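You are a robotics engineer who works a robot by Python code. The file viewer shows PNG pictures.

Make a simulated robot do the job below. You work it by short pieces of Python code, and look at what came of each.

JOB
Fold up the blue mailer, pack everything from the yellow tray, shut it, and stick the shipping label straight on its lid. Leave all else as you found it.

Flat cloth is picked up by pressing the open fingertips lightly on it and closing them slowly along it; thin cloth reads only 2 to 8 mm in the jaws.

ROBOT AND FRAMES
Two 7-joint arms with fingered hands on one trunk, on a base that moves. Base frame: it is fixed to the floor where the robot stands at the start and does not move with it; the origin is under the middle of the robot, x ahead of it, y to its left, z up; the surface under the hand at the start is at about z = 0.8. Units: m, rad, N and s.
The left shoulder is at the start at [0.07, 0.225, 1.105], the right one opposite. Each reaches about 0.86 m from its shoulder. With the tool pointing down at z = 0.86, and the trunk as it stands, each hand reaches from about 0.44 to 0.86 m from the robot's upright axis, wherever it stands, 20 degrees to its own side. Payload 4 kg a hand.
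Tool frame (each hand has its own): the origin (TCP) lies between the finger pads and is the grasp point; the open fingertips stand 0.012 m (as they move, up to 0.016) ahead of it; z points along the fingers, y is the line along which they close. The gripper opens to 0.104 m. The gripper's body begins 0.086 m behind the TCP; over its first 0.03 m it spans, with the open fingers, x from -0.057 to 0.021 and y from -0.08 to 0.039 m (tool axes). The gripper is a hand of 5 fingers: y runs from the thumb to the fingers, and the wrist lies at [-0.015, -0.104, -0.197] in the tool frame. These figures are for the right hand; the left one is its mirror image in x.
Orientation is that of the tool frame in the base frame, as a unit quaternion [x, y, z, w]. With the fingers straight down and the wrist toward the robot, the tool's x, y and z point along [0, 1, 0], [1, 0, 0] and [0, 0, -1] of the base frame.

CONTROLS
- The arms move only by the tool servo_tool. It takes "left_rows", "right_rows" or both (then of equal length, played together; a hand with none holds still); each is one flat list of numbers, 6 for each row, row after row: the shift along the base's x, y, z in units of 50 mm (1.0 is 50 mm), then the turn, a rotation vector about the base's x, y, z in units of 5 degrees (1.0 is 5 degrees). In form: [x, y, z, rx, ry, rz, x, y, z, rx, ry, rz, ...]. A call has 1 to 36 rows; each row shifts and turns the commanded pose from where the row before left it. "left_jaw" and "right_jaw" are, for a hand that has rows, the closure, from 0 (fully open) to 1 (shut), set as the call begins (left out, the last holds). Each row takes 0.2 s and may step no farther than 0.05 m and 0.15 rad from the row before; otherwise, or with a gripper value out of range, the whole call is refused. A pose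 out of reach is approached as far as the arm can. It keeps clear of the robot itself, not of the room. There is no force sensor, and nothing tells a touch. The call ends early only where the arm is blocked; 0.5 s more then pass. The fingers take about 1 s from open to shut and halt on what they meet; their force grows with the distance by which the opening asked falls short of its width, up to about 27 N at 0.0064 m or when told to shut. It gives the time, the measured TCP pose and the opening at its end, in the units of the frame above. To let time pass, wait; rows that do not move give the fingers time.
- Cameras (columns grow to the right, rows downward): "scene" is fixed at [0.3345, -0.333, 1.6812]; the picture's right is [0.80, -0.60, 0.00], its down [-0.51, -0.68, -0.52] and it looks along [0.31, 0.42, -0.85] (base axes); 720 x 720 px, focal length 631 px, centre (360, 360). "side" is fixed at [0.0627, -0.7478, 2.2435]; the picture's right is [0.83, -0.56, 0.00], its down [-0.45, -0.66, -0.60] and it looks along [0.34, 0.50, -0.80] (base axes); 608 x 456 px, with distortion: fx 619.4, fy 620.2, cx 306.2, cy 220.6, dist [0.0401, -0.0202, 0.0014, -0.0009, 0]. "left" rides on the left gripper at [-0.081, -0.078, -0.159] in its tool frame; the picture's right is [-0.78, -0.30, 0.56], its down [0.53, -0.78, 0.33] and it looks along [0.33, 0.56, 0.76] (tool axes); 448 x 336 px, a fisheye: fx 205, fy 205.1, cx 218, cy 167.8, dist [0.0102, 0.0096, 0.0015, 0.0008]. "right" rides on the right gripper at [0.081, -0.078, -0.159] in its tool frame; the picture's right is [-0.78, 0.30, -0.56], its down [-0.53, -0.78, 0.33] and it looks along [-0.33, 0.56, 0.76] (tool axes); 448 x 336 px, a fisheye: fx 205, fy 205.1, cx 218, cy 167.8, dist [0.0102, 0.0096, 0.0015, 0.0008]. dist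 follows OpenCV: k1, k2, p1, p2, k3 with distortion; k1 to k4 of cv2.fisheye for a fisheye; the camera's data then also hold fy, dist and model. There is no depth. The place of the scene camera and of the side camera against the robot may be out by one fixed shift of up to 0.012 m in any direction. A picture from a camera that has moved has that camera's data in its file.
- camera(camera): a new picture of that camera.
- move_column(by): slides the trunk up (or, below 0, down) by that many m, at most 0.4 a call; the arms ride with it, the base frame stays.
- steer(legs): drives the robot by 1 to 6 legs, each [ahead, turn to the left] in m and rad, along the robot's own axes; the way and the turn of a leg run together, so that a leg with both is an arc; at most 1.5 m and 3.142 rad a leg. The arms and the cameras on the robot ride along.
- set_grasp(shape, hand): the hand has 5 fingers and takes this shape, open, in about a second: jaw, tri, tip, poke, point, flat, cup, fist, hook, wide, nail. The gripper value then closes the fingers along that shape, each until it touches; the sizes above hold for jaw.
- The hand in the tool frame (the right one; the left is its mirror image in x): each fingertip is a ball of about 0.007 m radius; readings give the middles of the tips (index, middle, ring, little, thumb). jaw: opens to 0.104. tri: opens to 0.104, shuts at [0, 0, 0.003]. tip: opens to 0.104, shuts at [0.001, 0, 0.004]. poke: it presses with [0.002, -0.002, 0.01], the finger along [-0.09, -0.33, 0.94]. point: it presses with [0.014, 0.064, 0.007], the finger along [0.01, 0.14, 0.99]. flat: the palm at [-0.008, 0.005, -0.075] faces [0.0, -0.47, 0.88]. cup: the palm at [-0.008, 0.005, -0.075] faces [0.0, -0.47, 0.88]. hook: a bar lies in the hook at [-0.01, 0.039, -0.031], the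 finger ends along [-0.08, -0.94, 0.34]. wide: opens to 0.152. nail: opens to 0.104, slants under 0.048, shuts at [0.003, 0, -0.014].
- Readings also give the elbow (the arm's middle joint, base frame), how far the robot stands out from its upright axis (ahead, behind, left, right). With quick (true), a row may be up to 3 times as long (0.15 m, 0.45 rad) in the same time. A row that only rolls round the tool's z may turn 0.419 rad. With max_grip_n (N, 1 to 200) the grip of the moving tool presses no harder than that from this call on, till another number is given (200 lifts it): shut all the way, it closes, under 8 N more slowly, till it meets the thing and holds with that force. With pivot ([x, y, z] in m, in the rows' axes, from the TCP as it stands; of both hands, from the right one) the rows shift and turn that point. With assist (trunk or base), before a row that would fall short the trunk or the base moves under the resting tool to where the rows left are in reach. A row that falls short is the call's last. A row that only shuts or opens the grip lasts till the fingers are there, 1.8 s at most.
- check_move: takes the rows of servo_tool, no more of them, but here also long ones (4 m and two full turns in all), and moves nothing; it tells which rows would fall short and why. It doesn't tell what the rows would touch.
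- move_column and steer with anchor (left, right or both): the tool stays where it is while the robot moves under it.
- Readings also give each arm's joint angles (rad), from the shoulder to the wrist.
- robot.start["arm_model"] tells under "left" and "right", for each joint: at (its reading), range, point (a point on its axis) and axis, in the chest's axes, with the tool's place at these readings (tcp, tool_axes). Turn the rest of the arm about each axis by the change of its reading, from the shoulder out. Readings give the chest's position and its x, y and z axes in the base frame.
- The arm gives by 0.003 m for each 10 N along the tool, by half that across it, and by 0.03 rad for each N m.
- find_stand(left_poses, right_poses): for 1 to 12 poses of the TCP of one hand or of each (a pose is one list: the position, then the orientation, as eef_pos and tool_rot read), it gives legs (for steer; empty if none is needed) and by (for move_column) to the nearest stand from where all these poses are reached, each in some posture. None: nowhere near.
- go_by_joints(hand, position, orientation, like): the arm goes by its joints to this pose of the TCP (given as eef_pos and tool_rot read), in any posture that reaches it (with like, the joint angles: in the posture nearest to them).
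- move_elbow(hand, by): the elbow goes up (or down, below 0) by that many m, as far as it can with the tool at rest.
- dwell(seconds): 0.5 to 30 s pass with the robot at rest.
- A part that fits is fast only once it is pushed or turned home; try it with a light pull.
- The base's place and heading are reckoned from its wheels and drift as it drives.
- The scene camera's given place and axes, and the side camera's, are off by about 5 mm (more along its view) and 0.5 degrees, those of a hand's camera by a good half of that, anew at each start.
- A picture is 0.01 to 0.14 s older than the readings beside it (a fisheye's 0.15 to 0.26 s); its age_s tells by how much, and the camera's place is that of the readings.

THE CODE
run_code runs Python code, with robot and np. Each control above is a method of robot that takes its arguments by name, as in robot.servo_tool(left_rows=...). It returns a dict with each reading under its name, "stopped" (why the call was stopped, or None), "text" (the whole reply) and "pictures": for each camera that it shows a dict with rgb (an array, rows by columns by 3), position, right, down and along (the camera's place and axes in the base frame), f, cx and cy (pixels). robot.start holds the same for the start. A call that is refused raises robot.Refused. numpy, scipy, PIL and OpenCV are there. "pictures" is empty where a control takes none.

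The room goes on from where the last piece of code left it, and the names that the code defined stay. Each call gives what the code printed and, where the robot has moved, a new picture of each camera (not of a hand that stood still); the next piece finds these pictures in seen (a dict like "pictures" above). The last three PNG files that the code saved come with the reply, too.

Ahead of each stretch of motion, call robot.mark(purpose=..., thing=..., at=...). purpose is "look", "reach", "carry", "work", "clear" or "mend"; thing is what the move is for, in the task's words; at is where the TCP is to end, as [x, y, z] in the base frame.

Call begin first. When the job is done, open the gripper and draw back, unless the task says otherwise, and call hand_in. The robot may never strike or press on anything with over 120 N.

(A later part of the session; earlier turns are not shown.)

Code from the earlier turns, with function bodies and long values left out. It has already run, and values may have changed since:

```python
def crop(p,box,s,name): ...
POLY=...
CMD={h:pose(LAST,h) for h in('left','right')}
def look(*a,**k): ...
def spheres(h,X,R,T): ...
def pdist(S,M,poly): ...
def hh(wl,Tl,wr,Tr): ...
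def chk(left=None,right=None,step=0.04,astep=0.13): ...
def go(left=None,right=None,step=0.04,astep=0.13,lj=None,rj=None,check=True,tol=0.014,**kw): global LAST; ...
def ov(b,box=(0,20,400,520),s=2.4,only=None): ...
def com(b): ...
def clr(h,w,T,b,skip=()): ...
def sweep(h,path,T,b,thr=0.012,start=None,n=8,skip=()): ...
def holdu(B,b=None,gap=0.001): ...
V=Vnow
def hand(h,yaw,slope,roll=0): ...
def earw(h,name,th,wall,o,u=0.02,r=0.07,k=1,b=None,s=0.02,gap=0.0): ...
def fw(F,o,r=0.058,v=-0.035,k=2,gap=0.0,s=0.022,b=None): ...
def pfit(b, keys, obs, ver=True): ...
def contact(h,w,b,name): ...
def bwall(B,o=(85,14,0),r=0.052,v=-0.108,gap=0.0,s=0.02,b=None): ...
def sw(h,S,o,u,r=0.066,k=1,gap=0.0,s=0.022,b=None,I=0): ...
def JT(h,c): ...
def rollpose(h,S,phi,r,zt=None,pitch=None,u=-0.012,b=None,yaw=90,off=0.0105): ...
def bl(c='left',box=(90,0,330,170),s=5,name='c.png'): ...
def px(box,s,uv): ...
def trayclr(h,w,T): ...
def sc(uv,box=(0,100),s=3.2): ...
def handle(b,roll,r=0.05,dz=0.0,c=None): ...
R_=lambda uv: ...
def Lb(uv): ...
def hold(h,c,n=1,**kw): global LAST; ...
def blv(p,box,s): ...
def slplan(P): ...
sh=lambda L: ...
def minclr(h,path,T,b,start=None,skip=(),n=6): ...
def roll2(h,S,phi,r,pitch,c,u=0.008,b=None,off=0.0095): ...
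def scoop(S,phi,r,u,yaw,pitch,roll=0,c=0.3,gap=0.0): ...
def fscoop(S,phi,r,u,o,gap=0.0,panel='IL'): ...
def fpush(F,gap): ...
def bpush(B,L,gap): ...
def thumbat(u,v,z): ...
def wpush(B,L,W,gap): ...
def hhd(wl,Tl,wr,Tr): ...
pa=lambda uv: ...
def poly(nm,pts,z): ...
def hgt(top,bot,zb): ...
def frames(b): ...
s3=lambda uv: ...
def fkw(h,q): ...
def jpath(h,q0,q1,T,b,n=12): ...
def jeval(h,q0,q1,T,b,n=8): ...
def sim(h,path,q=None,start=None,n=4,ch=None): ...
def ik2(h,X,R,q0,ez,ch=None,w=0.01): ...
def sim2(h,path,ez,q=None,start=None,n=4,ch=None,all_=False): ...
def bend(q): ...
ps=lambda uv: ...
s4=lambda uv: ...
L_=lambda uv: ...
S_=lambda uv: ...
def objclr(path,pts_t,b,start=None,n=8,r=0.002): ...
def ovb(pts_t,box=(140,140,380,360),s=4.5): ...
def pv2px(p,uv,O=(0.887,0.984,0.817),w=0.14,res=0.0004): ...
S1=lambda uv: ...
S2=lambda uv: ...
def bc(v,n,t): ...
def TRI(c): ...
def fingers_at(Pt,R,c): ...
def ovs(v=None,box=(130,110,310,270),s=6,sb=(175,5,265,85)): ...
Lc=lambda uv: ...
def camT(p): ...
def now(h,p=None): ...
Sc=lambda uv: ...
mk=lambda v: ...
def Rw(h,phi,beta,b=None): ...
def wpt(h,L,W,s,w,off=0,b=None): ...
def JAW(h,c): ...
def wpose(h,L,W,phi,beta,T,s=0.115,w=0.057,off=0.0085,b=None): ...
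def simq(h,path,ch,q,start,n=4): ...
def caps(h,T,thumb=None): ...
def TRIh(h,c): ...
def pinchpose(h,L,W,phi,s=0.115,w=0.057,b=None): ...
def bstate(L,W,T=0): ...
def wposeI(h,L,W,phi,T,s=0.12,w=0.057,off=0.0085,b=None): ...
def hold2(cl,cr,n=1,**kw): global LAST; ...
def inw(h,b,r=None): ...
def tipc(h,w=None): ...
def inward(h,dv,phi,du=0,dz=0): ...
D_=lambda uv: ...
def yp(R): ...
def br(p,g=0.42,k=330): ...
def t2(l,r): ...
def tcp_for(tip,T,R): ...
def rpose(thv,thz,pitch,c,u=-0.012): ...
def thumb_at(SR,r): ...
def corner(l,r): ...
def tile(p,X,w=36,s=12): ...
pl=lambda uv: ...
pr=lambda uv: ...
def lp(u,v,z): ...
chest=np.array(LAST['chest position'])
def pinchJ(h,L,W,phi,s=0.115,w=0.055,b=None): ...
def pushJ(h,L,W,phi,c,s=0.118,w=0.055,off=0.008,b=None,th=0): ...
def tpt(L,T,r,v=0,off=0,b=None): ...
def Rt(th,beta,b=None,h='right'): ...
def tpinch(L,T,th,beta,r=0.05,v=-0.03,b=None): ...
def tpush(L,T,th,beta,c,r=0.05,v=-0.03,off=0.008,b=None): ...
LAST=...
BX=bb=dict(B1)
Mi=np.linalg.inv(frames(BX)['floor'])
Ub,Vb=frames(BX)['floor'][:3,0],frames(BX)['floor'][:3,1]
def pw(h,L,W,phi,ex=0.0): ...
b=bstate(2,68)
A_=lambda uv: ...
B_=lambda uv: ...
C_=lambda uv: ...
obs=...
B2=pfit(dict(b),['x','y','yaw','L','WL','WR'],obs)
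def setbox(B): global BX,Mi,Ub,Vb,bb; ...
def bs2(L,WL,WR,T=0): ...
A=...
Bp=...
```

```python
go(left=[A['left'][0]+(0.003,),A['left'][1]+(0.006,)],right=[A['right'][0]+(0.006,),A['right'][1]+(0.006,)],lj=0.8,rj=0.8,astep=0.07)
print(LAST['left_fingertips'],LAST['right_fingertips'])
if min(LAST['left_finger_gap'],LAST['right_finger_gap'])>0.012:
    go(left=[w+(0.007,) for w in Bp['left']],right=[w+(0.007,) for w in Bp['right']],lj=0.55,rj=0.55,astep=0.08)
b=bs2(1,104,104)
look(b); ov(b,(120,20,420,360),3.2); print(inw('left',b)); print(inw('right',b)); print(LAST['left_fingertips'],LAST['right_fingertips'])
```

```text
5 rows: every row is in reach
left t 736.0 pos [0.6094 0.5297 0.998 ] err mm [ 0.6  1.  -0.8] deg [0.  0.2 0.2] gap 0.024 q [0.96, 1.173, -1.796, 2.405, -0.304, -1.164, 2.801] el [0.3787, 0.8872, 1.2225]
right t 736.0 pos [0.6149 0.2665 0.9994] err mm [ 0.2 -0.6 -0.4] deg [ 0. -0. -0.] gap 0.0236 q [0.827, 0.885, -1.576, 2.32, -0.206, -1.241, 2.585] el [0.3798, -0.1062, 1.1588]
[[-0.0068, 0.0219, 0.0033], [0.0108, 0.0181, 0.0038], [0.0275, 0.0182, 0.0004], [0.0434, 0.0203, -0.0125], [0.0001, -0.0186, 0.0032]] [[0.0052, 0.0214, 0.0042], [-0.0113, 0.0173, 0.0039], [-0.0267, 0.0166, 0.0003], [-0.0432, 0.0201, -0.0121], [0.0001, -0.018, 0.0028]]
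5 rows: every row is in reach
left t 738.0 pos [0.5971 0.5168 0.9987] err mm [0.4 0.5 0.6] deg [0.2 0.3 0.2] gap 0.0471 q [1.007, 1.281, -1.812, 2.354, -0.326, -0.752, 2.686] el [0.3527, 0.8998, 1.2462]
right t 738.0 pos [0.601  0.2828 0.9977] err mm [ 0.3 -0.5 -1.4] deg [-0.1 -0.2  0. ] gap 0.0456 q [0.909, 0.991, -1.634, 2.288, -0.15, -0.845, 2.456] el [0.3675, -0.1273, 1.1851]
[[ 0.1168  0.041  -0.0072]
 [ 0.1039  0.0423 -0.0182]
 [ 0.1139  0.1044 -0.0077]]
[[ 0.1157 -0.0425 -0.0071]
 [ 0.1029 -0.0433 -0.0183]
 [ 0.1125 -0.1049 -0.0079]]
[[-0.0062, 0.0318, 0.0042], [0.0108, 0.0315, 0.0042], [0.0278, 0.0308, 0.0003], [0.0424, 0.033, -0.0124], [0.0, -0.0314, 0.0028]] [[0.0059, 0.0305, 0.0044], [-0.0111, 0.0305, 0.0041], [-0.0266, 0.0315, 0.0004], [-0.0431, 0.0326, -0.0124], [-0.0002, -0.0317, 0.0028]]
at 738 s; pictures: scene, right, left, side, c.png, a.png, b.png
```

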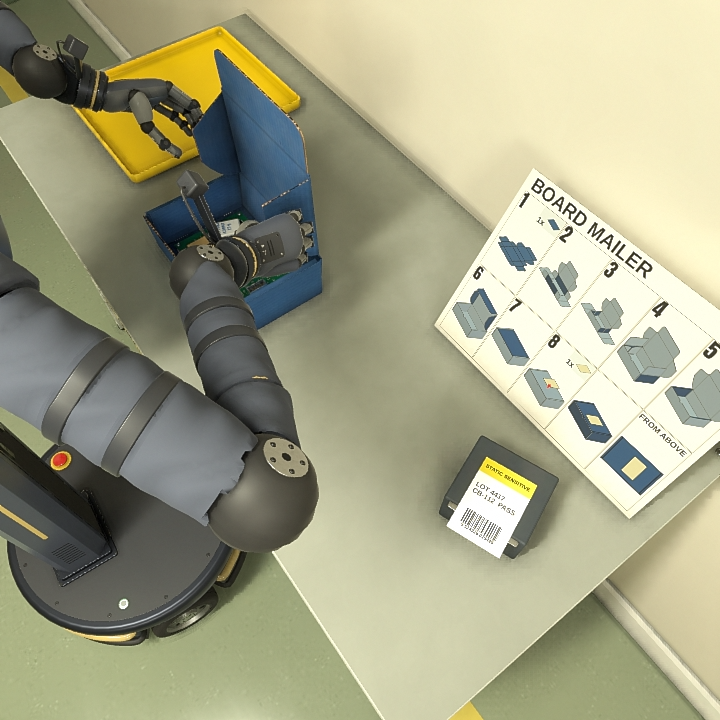

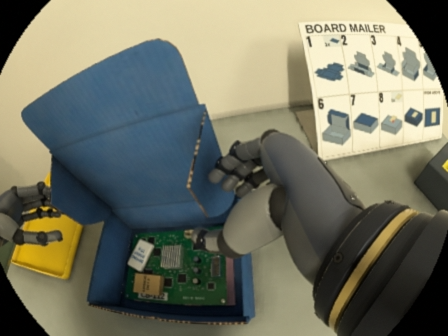

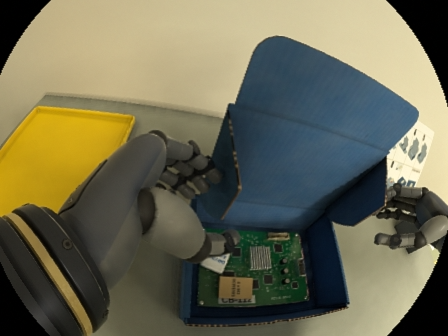

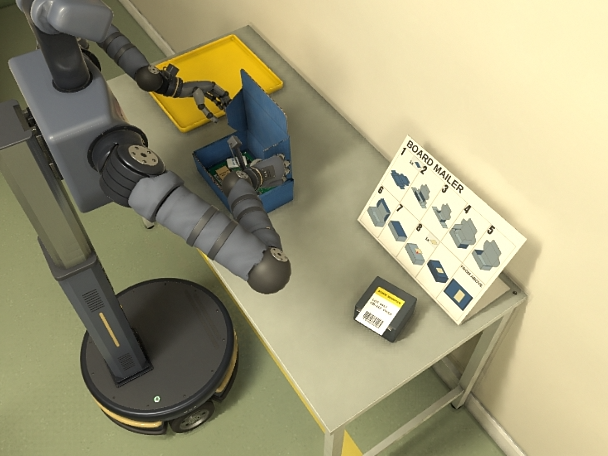

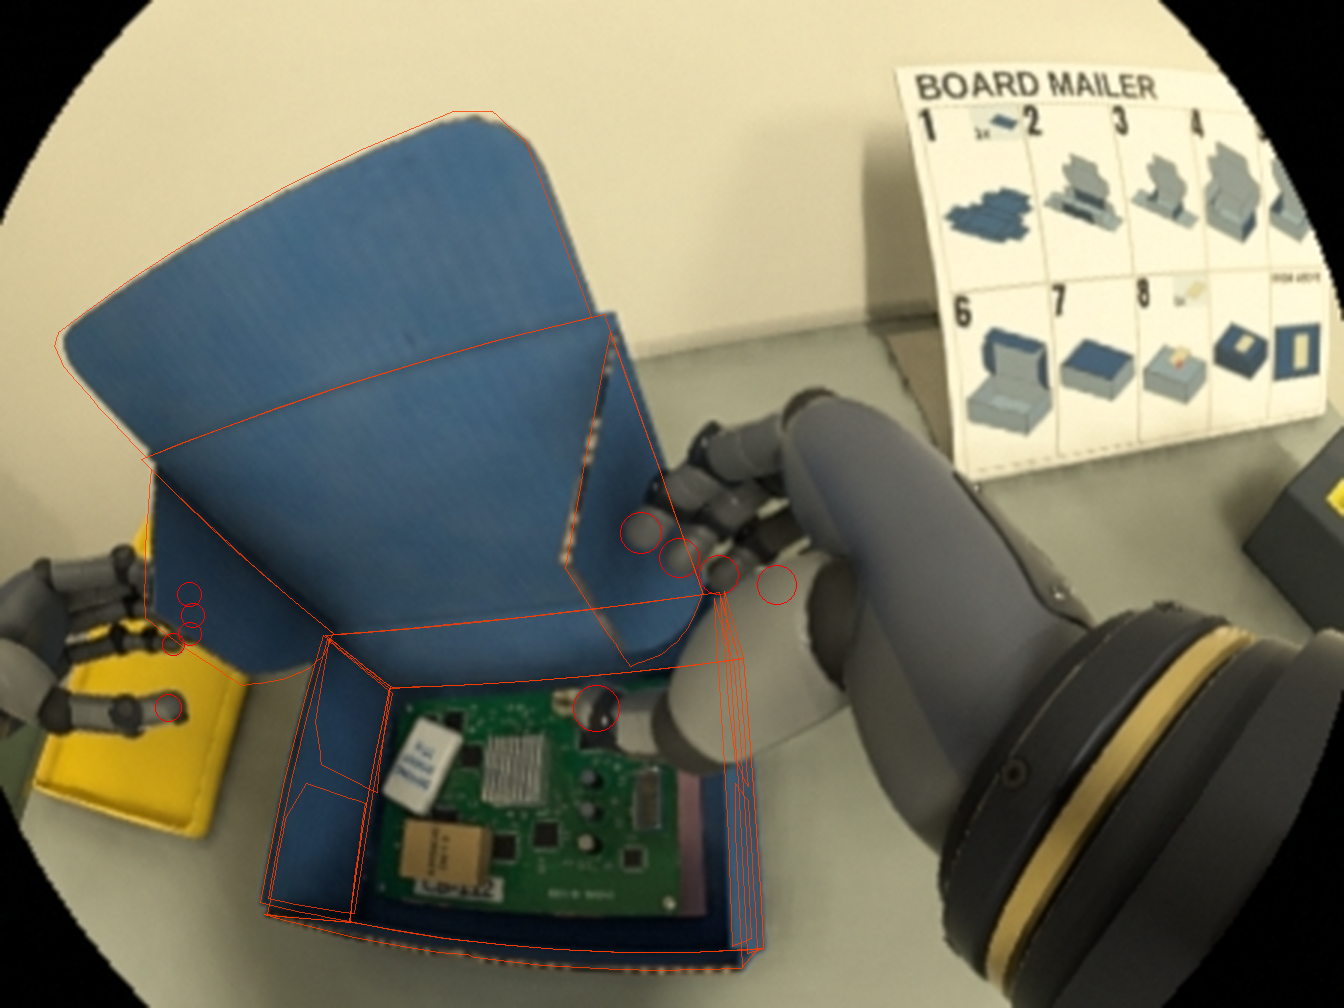

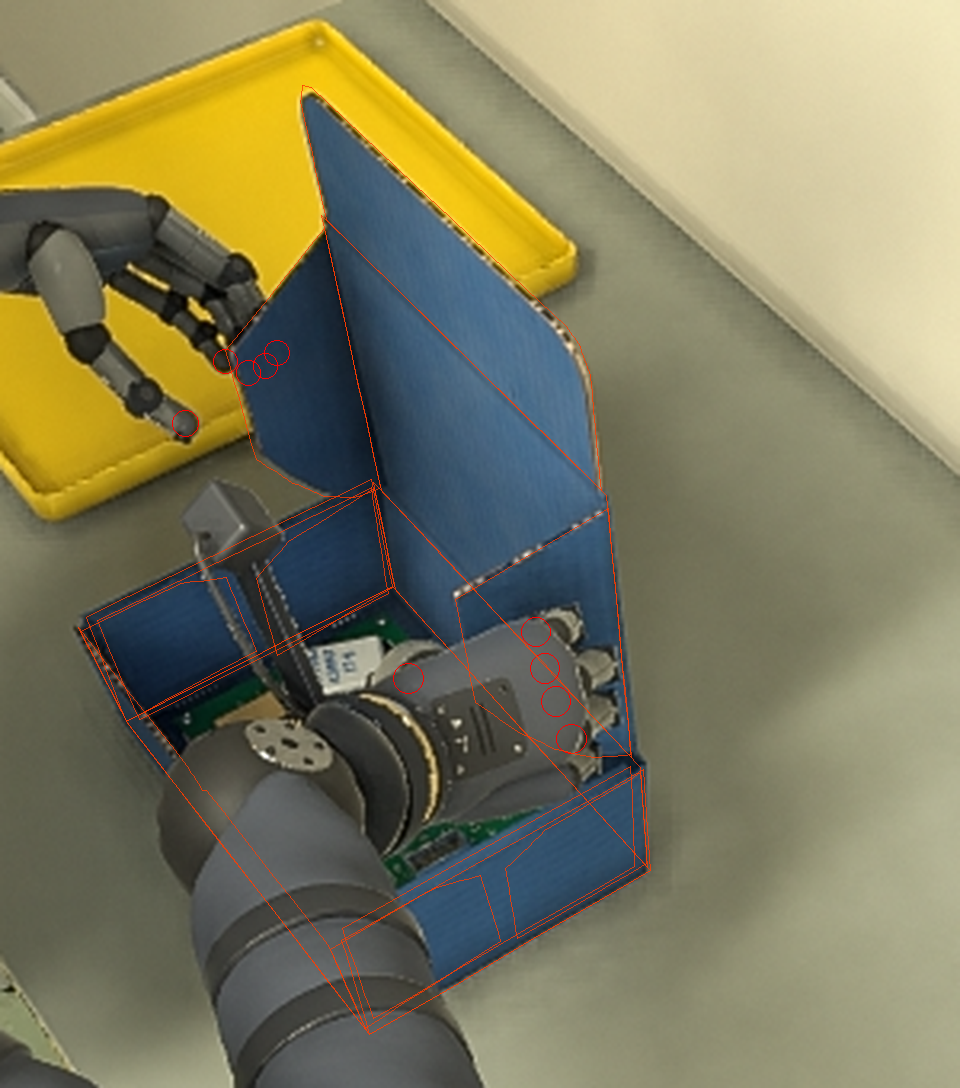

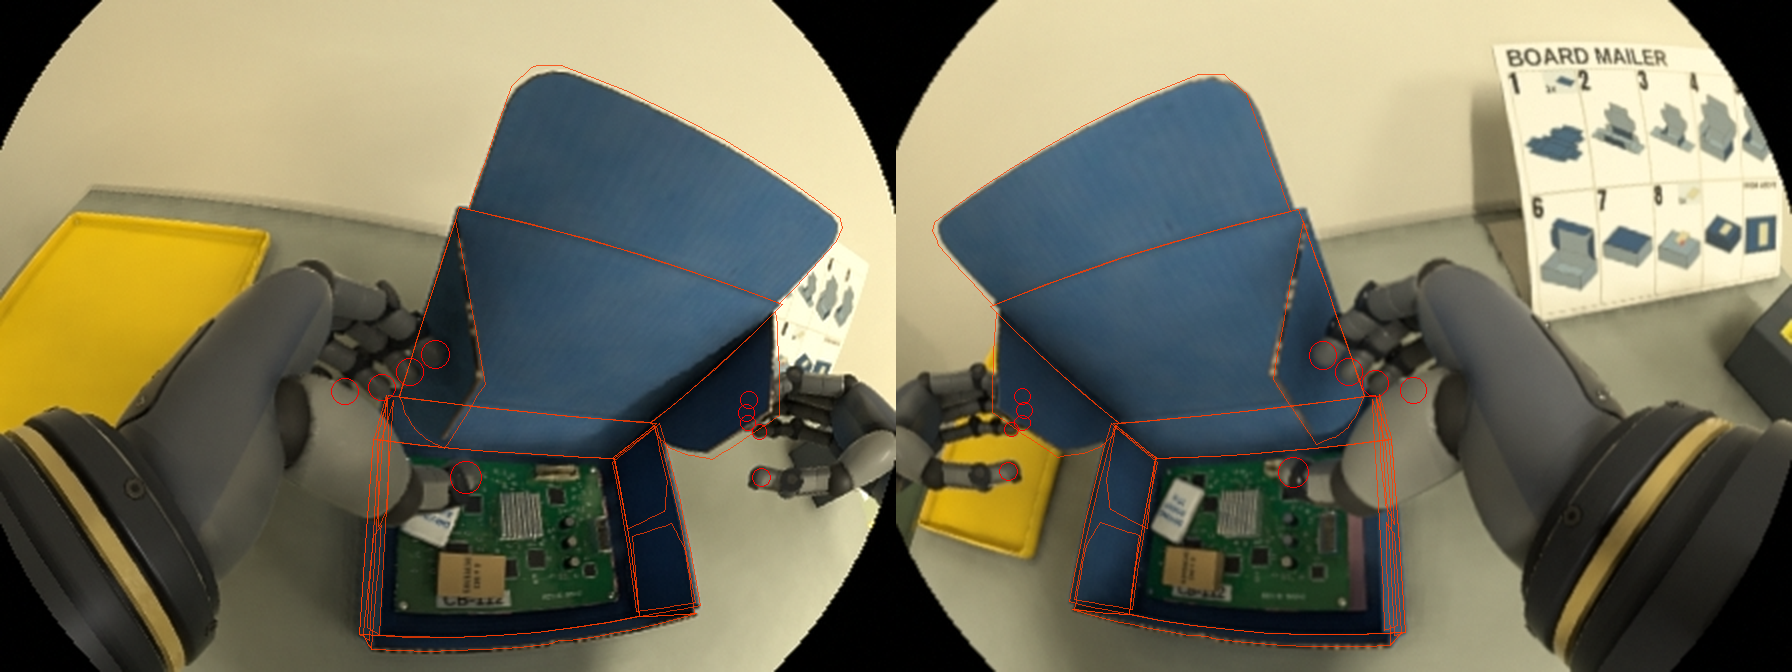

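```python
sts=[(1.5,104,18),(9,104,17),(17,104,16),(24,104,15),(32,103,14),(40,102,13),(49,101,12)]
P={h:[pushJ(h,L,W,ph,0.55,(0.117 if h=='left' else 0.118)-0.0015*min(1,(L-1.5)/15),0.042,0.007) for L,W,ph in sts] for h in('left','right')}
for h in P:
    sweep(h,P[h][1:],JAW(h,0.55),[bs2(L,W,W) for L,W,_ in sts],0.02)
robot.mark(purpose='work',thing="swing the lid down with its wings inside the side walls",at=[float(x) for x in P['left'][-1][0]])
go(left=[w+(0.007,) for w in P['left'][1:4]],right=[w+(0.007,) for w in P['right'][1:4]])
b=bs2(23,104,104)
look(b); look(b); ov(b,(120,20,420,360),3.2); print(inw('left',b)); print(inw('right',b))
```

```text
l 0 [0.582 0.517 0.991] WL:f0 -1o@0.5
l 1 [0.568 0.517 0.98 ] WL:f0 -1o@0.5
l 2 [0.556 0.517 0.971] WL:f0 -1o@0.5
l 3 [0.545 0.518 0.958] WL:f0 -1o@0.5
l 4 [0.535 0.519 0.944] WL:f0 -1o@0.5
l 5 [0.526 0.521 0.926] WL:f0 -1o@0.5 | SL:f2 16o@1.0 | IL:f2 19i@1.0
r 0 [0.586 0.283 0.991] WR:f0 -1o@0.5
r 1 [0.571 0.282 0.981] WR:f0 -1o@0.5
r 2 [0.56  0.281 0.972] WR:f0 -1o@0.5
r 3 [0.548 0.28  0.959] WR:f0 -1o@0.5
r 4 [0.538 0.278 0.944] WR:f0 -1o@0.5
r 5 [0.53  0.277 0.927] WR:f0 -1o@0.5 | SR:f2 15o@1.0 | IR:f2 19i@1.0
9 rows: every row is in reach
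left t 740.4 pos [0.5561 0.5164 0.971 ] err mm [-0.  -0.8  0.3] deg [-0.1  0.1  0.1] gap 0.0465 q [0.869, 1.307, -1.831, 2.356, -0.559, -0.724, 2.78] el [0.3365, 0.9025, 1.2417]
right t 740.4 pos [0.5601 0.2822 0.9716] err mm [ 0.3  1.2 -0. ] deg [ 0.1 -0.  -0.2] gap 0.0449 q [0.805, 1.03, -1.674, 2.304, -0.323, -0.794, 2.506] el [0.345, -0.1338, 1.1788]
[[ 0.1147  0.0448 -0.0058]
 [ 0.1033  0.0481 -0.0183]
 [ 0.1347  0.1029 -0.0092]]
[[ 0.1149 -0.0451 -0.0051]
 [ 0.1042 -0.0489 -0.0181]
 [ 0.1352 -0.1032 -0.0089]]
at 740 s; pictures: scene, right, left, side, c.png, a.png, b.png
```

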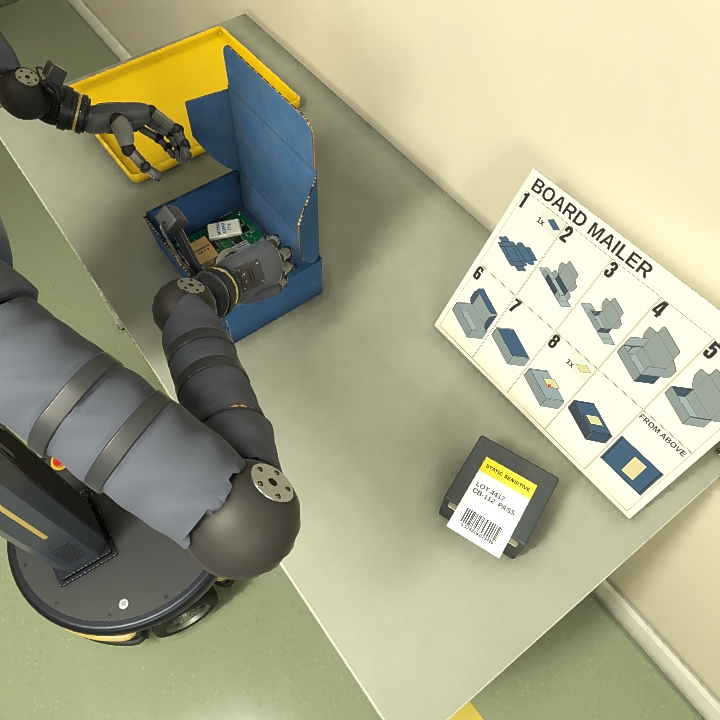

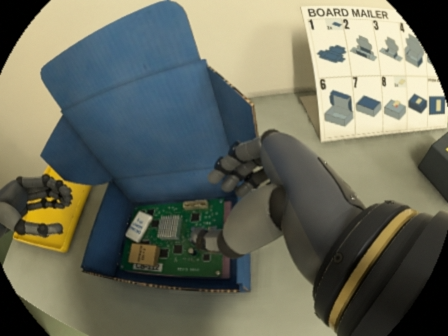

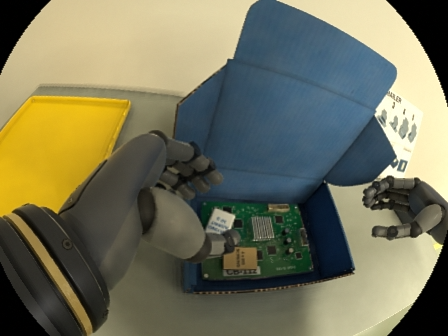

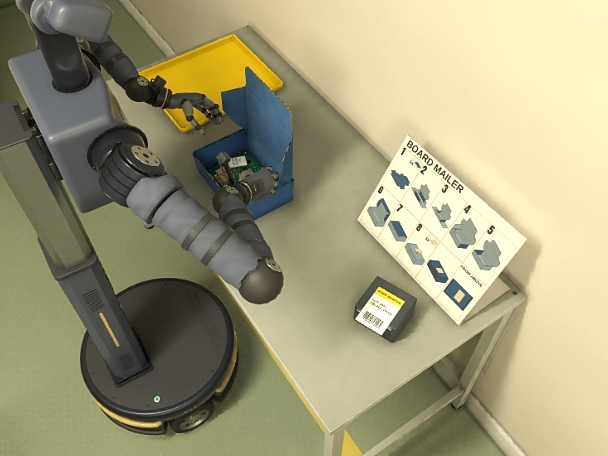

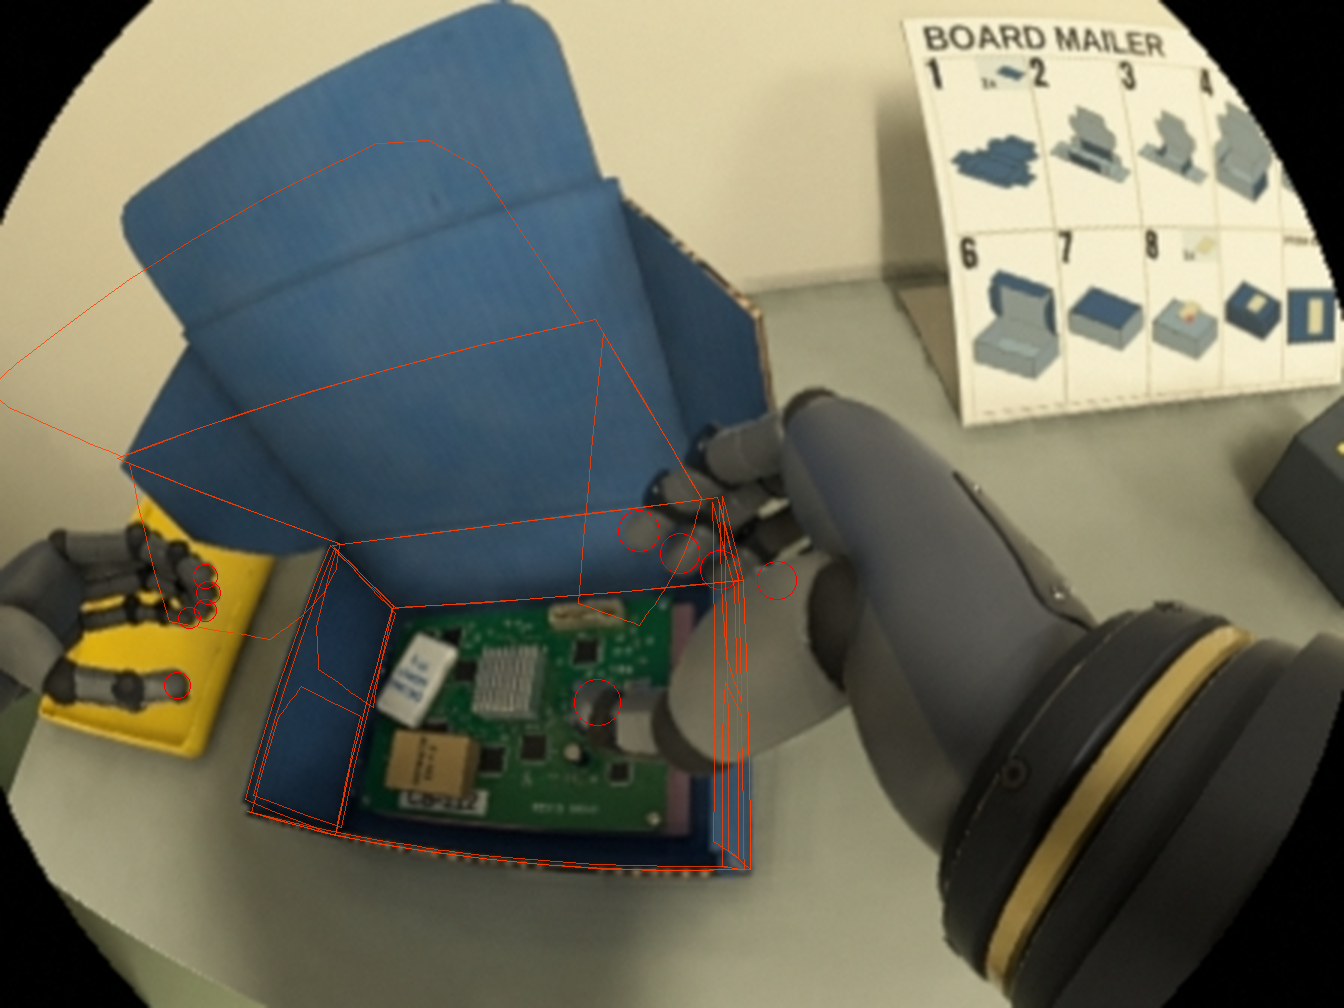

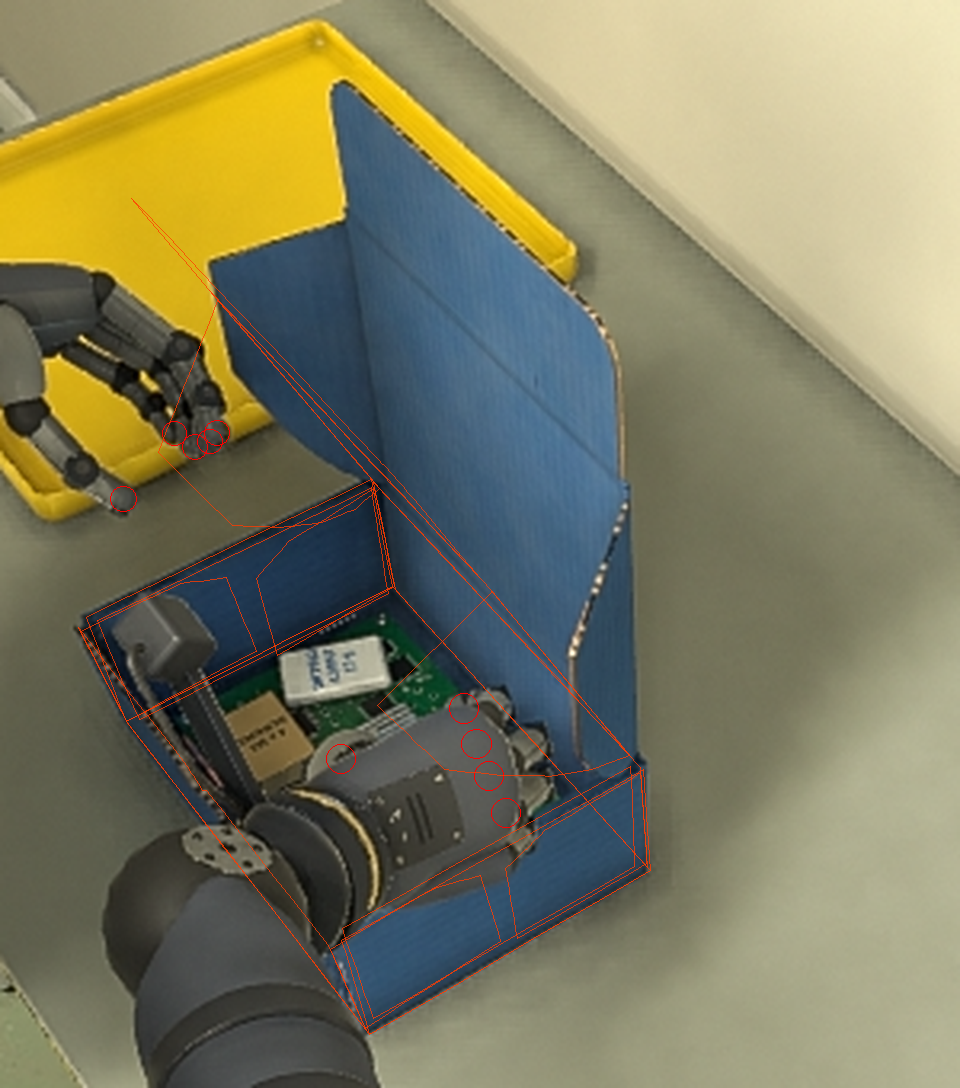

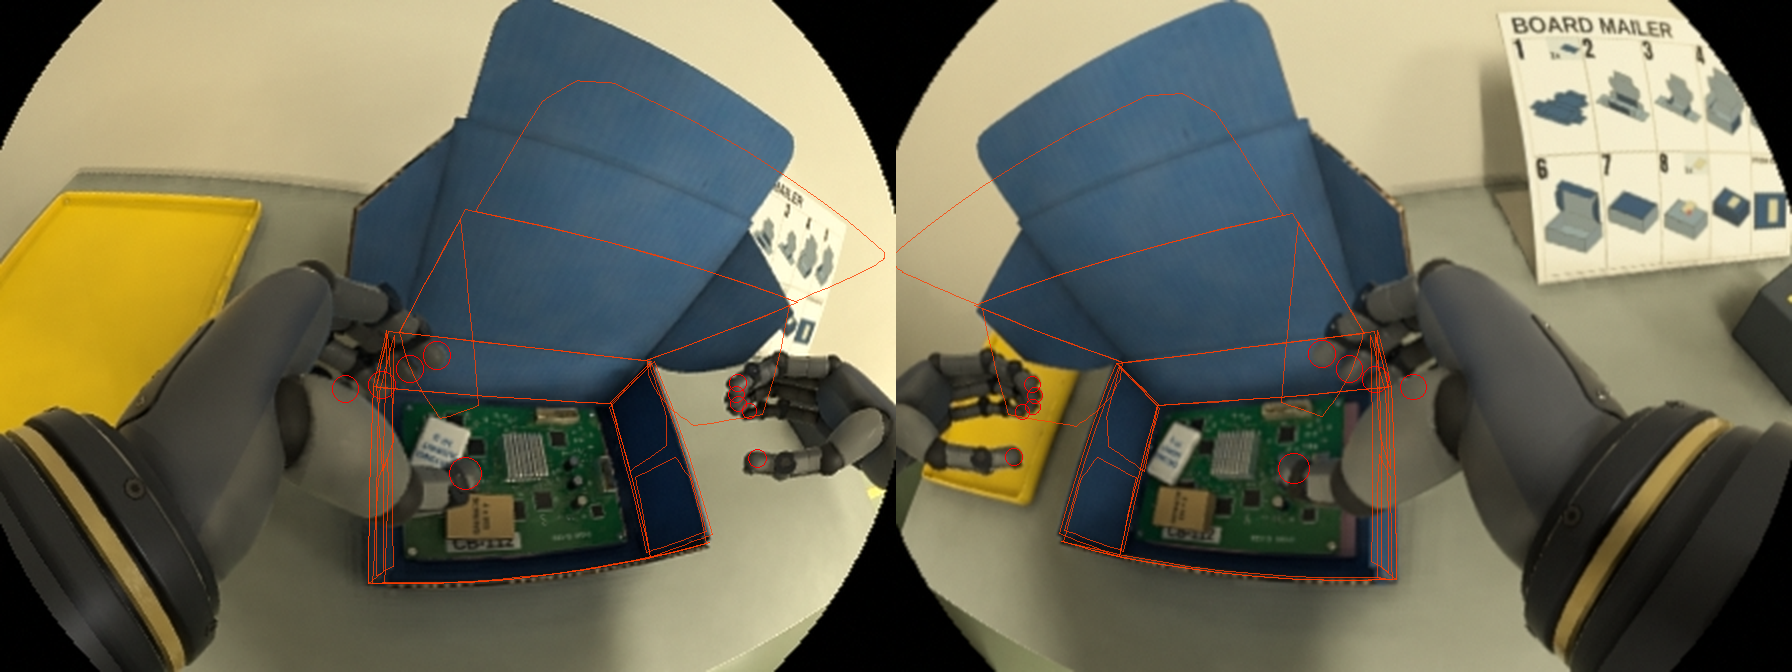

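```python
look()
crop(V['left'],(160,0,448,300),4,'a.png'); crop(V['right'],(0,0,288,300),4,'b.png'); crop(V['scene'],(130,30,400,350),3.8,'c.png')
```

```text
at 740 s; pictures: a.png, b.png, c.png
```

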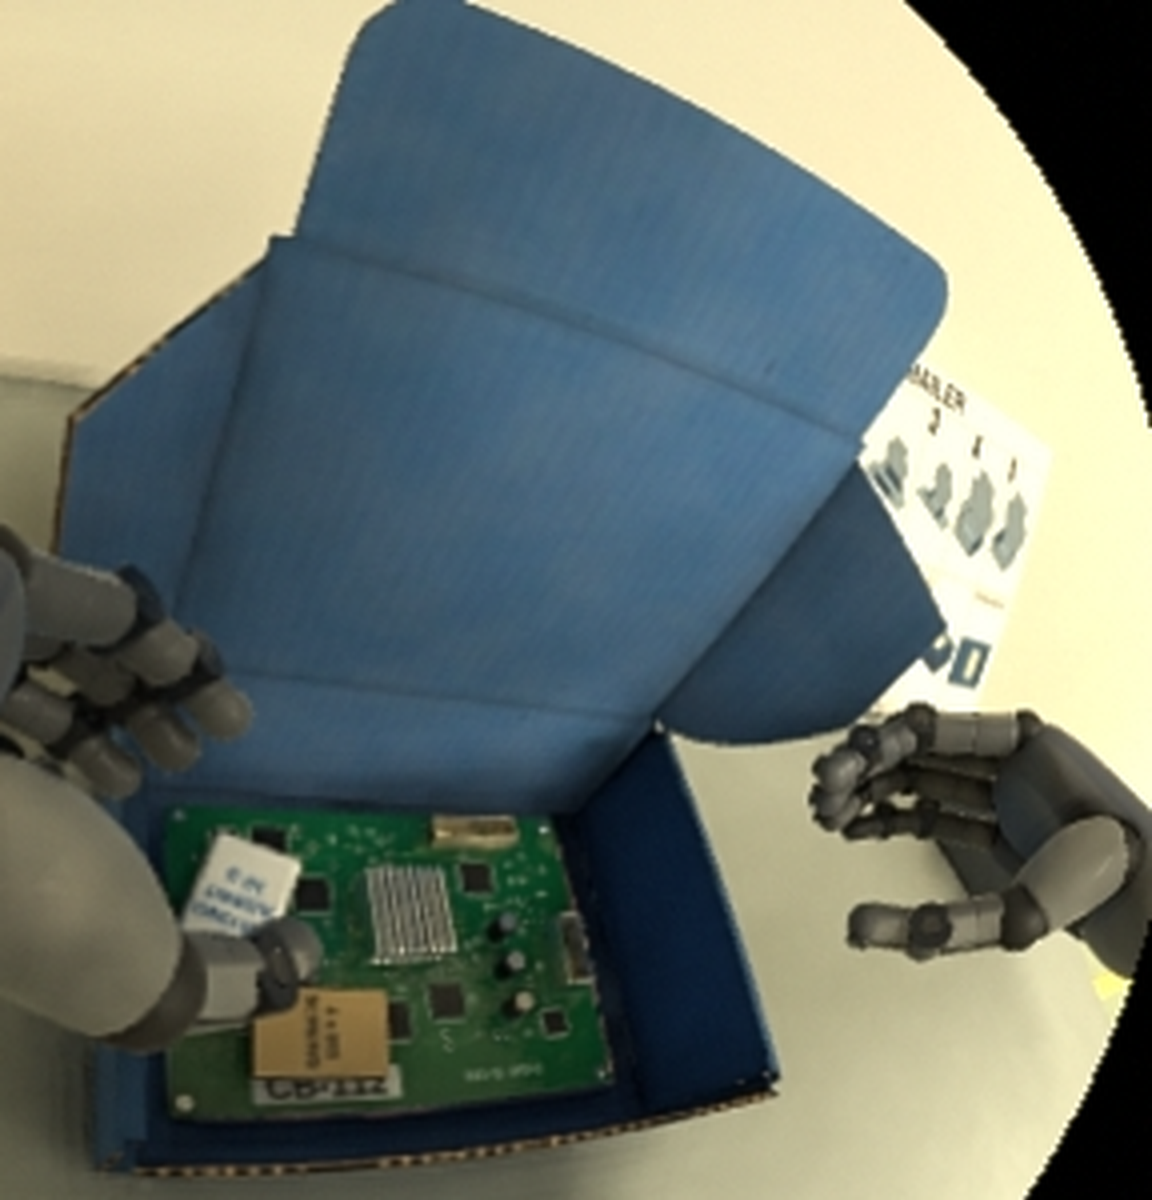

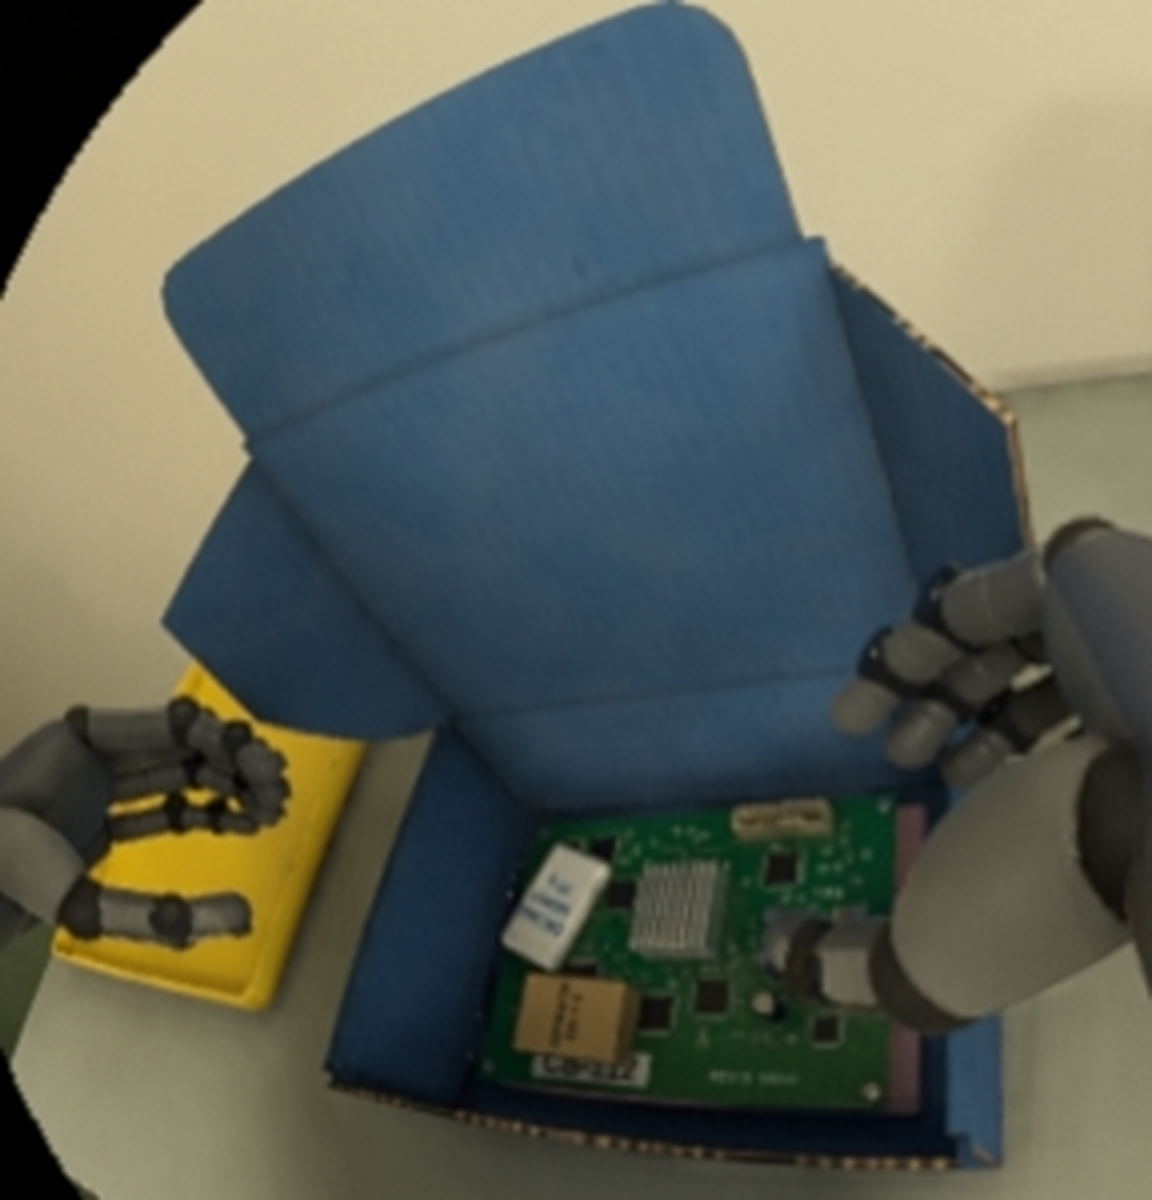

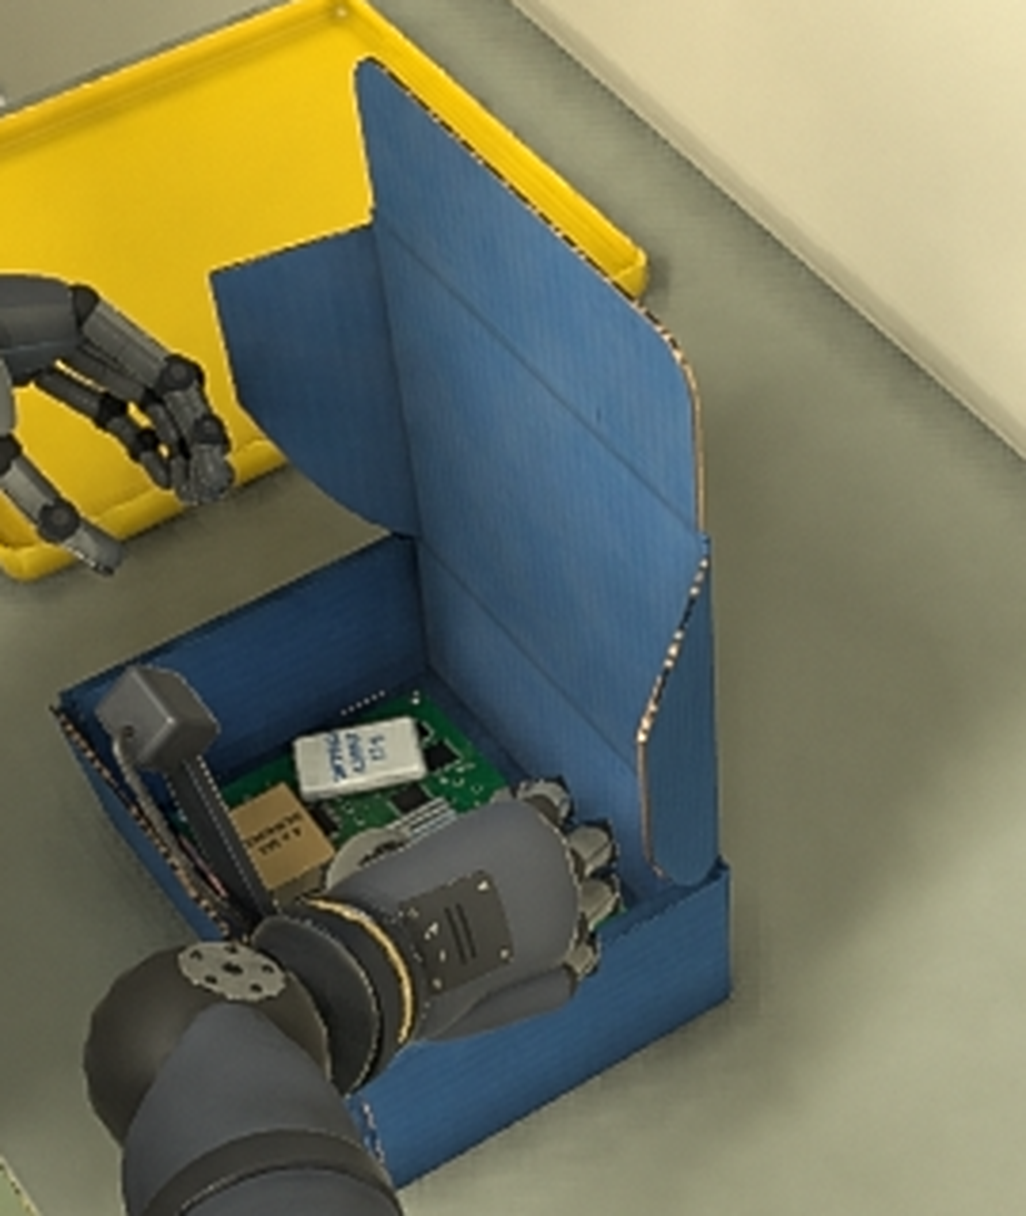

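```python
A_=lambda uv:px((160,0,448,300),4,uv); B_=lambda uv:px((0,0,288,300),4,uv); C_=lambda uv:px((130,30,400,350),3.8,uv)
obs=[('left','L',(0.1764,0.123),A_((272,236))),('left','WL',(0.143,0.075),A_((72,416))),('left','L',(0.1764,-0.123),A_((866,445))),('left','WR',(0.143,-0.075),A_((947,628))),('left','B',(0.0833,-0.1315),A_((660,726))),('left','F',(-0.082,-0.1315),A_((777,1090))),
('right','L',(0.1764,-0.123),B_((822,237))),('right','WR',(0.143,-0.075),B_((1012,415))),('right','L',(0.1764,0.123),B_((244,444))),('right','WL',(0.143,0.075),B_((162,620))),('right','B',(0.0833,0.1315),B_((440,724))),('right','F',(-0.082,0.1315),B_((326,1080))),
('scene','WL',(0.143,0.075),C_((210,272))),('scene','WL',(0.075,0.075),C_((240,402))),('scene','L',(0.1764,-0.123),C_((707,537))),('scene','L',(0.1764,0.123),C_((372,213))),('scene','WR',(0.143,-0.075),C_((641,738))),('scene','F',(-0.082,0.1315),C_((52,708))),('scene','floor',(0.0896,-0.1345),C_((730,996)))]
B3=pfit(bs2(-1,52,52),['x','y','yaw','L','WL','WR'],obs)
setbox(B3)
def tpinch(h,L,T,th,beta,r=0.058,v=0.05):
    R=Rt(th,beta,None,h); return (tpt(L,T,r,v,0)-R@np.array([0,0,0.0035]),R)
L0=BX['L']
for beta in(60,75):
    print('beta',beta)
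    g=tpinch('left',L0,0,3,beta); pre=(g[0]-g[1][:,2]*0.045,g[1])
    app=[(np.array([0.565,0.53,1.09]),Rw('left',10,48)),(np.array([0.61,0.50,1.165]),Rw('left',4,beta-5)),pre,g]
    sweep('left',app,JAW('left',0.6),BX,0.025)
    sts=[(L0,0,3),(L0+1,30,32),(L0+1,60,52),(L0+1,90,66),(L0+1,118,78)]
    F=[tpinch('left',L,T,th,beta) for L,T,th in sts]
    sweep('left',F[1:],JAW('left',0.97),[dict(BX,L=L,T=T) for L,T,_ in sts],0.03,start=g)
    for w,(q,e,el) in zip(app+F[1:],simq('left',app+F[1:],chest,LAST['left_joint angles'],CMD['left'],n=6)): print(np.round(w[0],3),yp(w[1]),np.round(q,2),round(e*1e3,1),np.round(el,2),'wrist',np.round(w[0]+w[1]@[.015,-.104,-.197],2),hh(w,JAW('left',.9),CMD['right'],JAW('right',.55)))
    chk(left=app+F[1:])
```

```text
{'x': 0.5845, 'y': 0.3997, 'yaw': 0.5036, 'L': -2.9661, 'WL': 54.1131, 'WR': 53.7194} [ 1.1 -2.8  0.1 -2.1  1.2 -1.4  3.1 -1.2  1.1 -0.3  0.3 -0.5 -1.6  0.4 -0.4  0.6 -0.2  0.4 -1.3  1.2  1.4  0.3  0.9 -0.2 -1.4 -0.1 -2.1  1.1  0.4  0.8  0.2
 -1.6  0.2  0.6  1.2 -0.8  0.8  0.5]
beta 60
l 0 [0.565 0.53  1.09 ] WL:f1 7i@0.4
l 1 [0.61  0.5   1.165] 
l 2 [0.685 0.475 1.16 ] T:f2 5i@0.6
l 3 [0.687 0.452 1.121] T:f1 18o@0.4
l 0 [0.653 0.452 1.114] T:f0 0o@0.8
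l 1 [0.63  0.452 1.093] T:f1 -0o@1.0
l 2 [0.62  0.452 1.064] T:f2 -3o@1.0
l 3 [0.626 0.452 1.036] T:f2 -7o@1.0
[0.565 0.53  1.09 ] [ 11.   0. -42.] [ 1.66  1.51 -2.07  2.49  0.53 -0.56  1.93] 13.6 [0.3  0.92 1.3 ] wrist [0.44 0.65 1.23] tht-tht 250
[0.61  0.5   1.165] [  5.   0. -35.] [ 2.17  1.24 -2.19  2.46  0.97 -0.77  1.83] 12.4 [0.37 0.89 1.37] wrist [0.5  0.62 1.32] tht-cam 273
[0.685 0.475 1.16 ] [ -1.   3. -30.] [ 2.11  0.98 -2.17  2.2   0.99 -0.68  1.77] 0.0 [0.43 0.85 1.4 ] wrist [0.57 0.59 1.32] tht-f0 264
[0.687 0.452 1.121] [ -1.   3. -30.] [ 1.96  0.91 -2.14  2.18  0.78 -0.7   1.93] 0.0 [0.46 0.83 1.38] wrist [0.57 0.56 1.28] tht-f0 225
[0.653 0.452 1.114] [-17.  36. -25.] [ 1.57  1.01 -2.07  2.44 -0.25 -1.06  2.24] 0.0 [0.45 0.85 1.3 ] wrist [0.48 0.56 1.2 ] cam-cam 203
[0.63  0.452 1.093] [-24.  56. -18.] [ 1.3   0.95 -2.16  2.38 -0.91 -1.32  2.31] 0.0 [0.45 0.84 1.24] wrist [0.44 0.56 1.11] cam-cam 190
[0.62  0.452 1.064] [-27.  69. -12.] [ 1.14  0.85 -2.22  2.18 -1.27 -1.49  2.35] 0.0 [0.46 0.82 1.2 ] wrist [0.43 0.56 1.04] tht-f0 175
[0.626 0.452 1.036] [-29.  80.  -6.] [ 1.04  0.75 -2.23  1.94 -1.47 -1.63  2.4 ] 0.0 [0.47 0.8  1.17] wrist [0.44 0.56 0.97] tht-f0 167
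22 rows: left hand would fall short: row 3, 4, 5 (row 3: joint 4 at its end (1 is at the shoulder); short by 0.02 m and 0.035 rad; another posture of the arm reaches the last pose; with assist the robot looks for a place from which the rows are in reach)
beta 75
l 0 [0.565 0.53  1.09 ] WL:f1 7i@0.4
l 1 [0.61  0.5   1.165] 
l 2 [0.685 0.463 1.165] T:f2 13i@0.6
l 3 [0.687 0.452 1.122] T:f1 18o@0.5
l 0 [0.652 0.451 1.115] T:f0 0o@0.8
l 1 [0.629 0.451 1.094] T:f1 0o@0.9
l 2 [0.62  0.451 1.064] T:f1 -1o@1.0
l 3 [0.626 0.451 1.036] T:f1 -3o@1.0
[0.565 0.53  1.09 ] [ 11.   0. -42.] [ 1.66  1.51 -2.07  2.49  0.53 -0.56  1.93] 13.6 [0.3  0.92 1.3 ] wrist [0.44 0.65 1.23] tht-tht 250
[0.61  0.5   1.165] [  5.  -0. -20.] [ 2.23  1.04 -2.15  2.44  1.08 -1.01  1.81] 13.8 [0.41 0.86 1.41] wrist [0.5  0.57 1.34] f0-f0 274
[0.685 0.463 1.165] [ -0.   3. -15.] [ 2.16  0.79 -2.13  2.17  1.09 -0.94  1.72] 0.0 [0.46 0.81 1.44] wrist [0.57 0.53 1.35] tht-f0 260
[0.687 0.452 1.122] [ -0.   3. -15.] [ 2.04  0.74 -2.14  2.16  0.93 -0.93  1.84] 0.0 [0.49 0.79 1.42] wrist [0.57 0.52 1.3 ] tht-f0 225
[0.652 0.451 1.115] [ -8.  33. -13.] [ 1.79  0.74 -2.21  2.47  0.01 -1.43  2.21] 0.0 [0.51 0.79 1.35] wrist [0.46 0.52 1.22] cam-cam 156
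[0.629 0.451 1.094] [-11.  53.  -9.] [ 1.54  0.6  -2.4   2.42 -0.58 -1.83  2.24] 0.0 [0.53 0.76 1.28] wrist [0.42 0.51 1.13] cam-cam 139
[0.62  0.451 1.064] [-13.  67.  -6.] [ 1.32  0.53 -2.46  2.22 -0.95 -1.99  2.19] 0.0 [0.53 0.74 1.22] wrist [0.41 0.51 1.05] cam-th 155
[0.626 0.451 1.036] [-14.  78.  -3.] [ 1.13  0.53 -2.38  1.97 -1.21 -1.99  2.17] 0.0 [0.51 0.74 1.17] wrist [0.42 0.51 0.97] cam-tht 131
24 rows: left hand would fall short: row 3, 4, 5, 6, 7 (row 3: joint 4 at its end (1 is at the shoulder); short by 0.02 m and 0.035 rad; another posture of the arm reaches the last pose; with assist the robot looks for a place from which the rows are in reach)
at 740 s; pictures: scene, side
```

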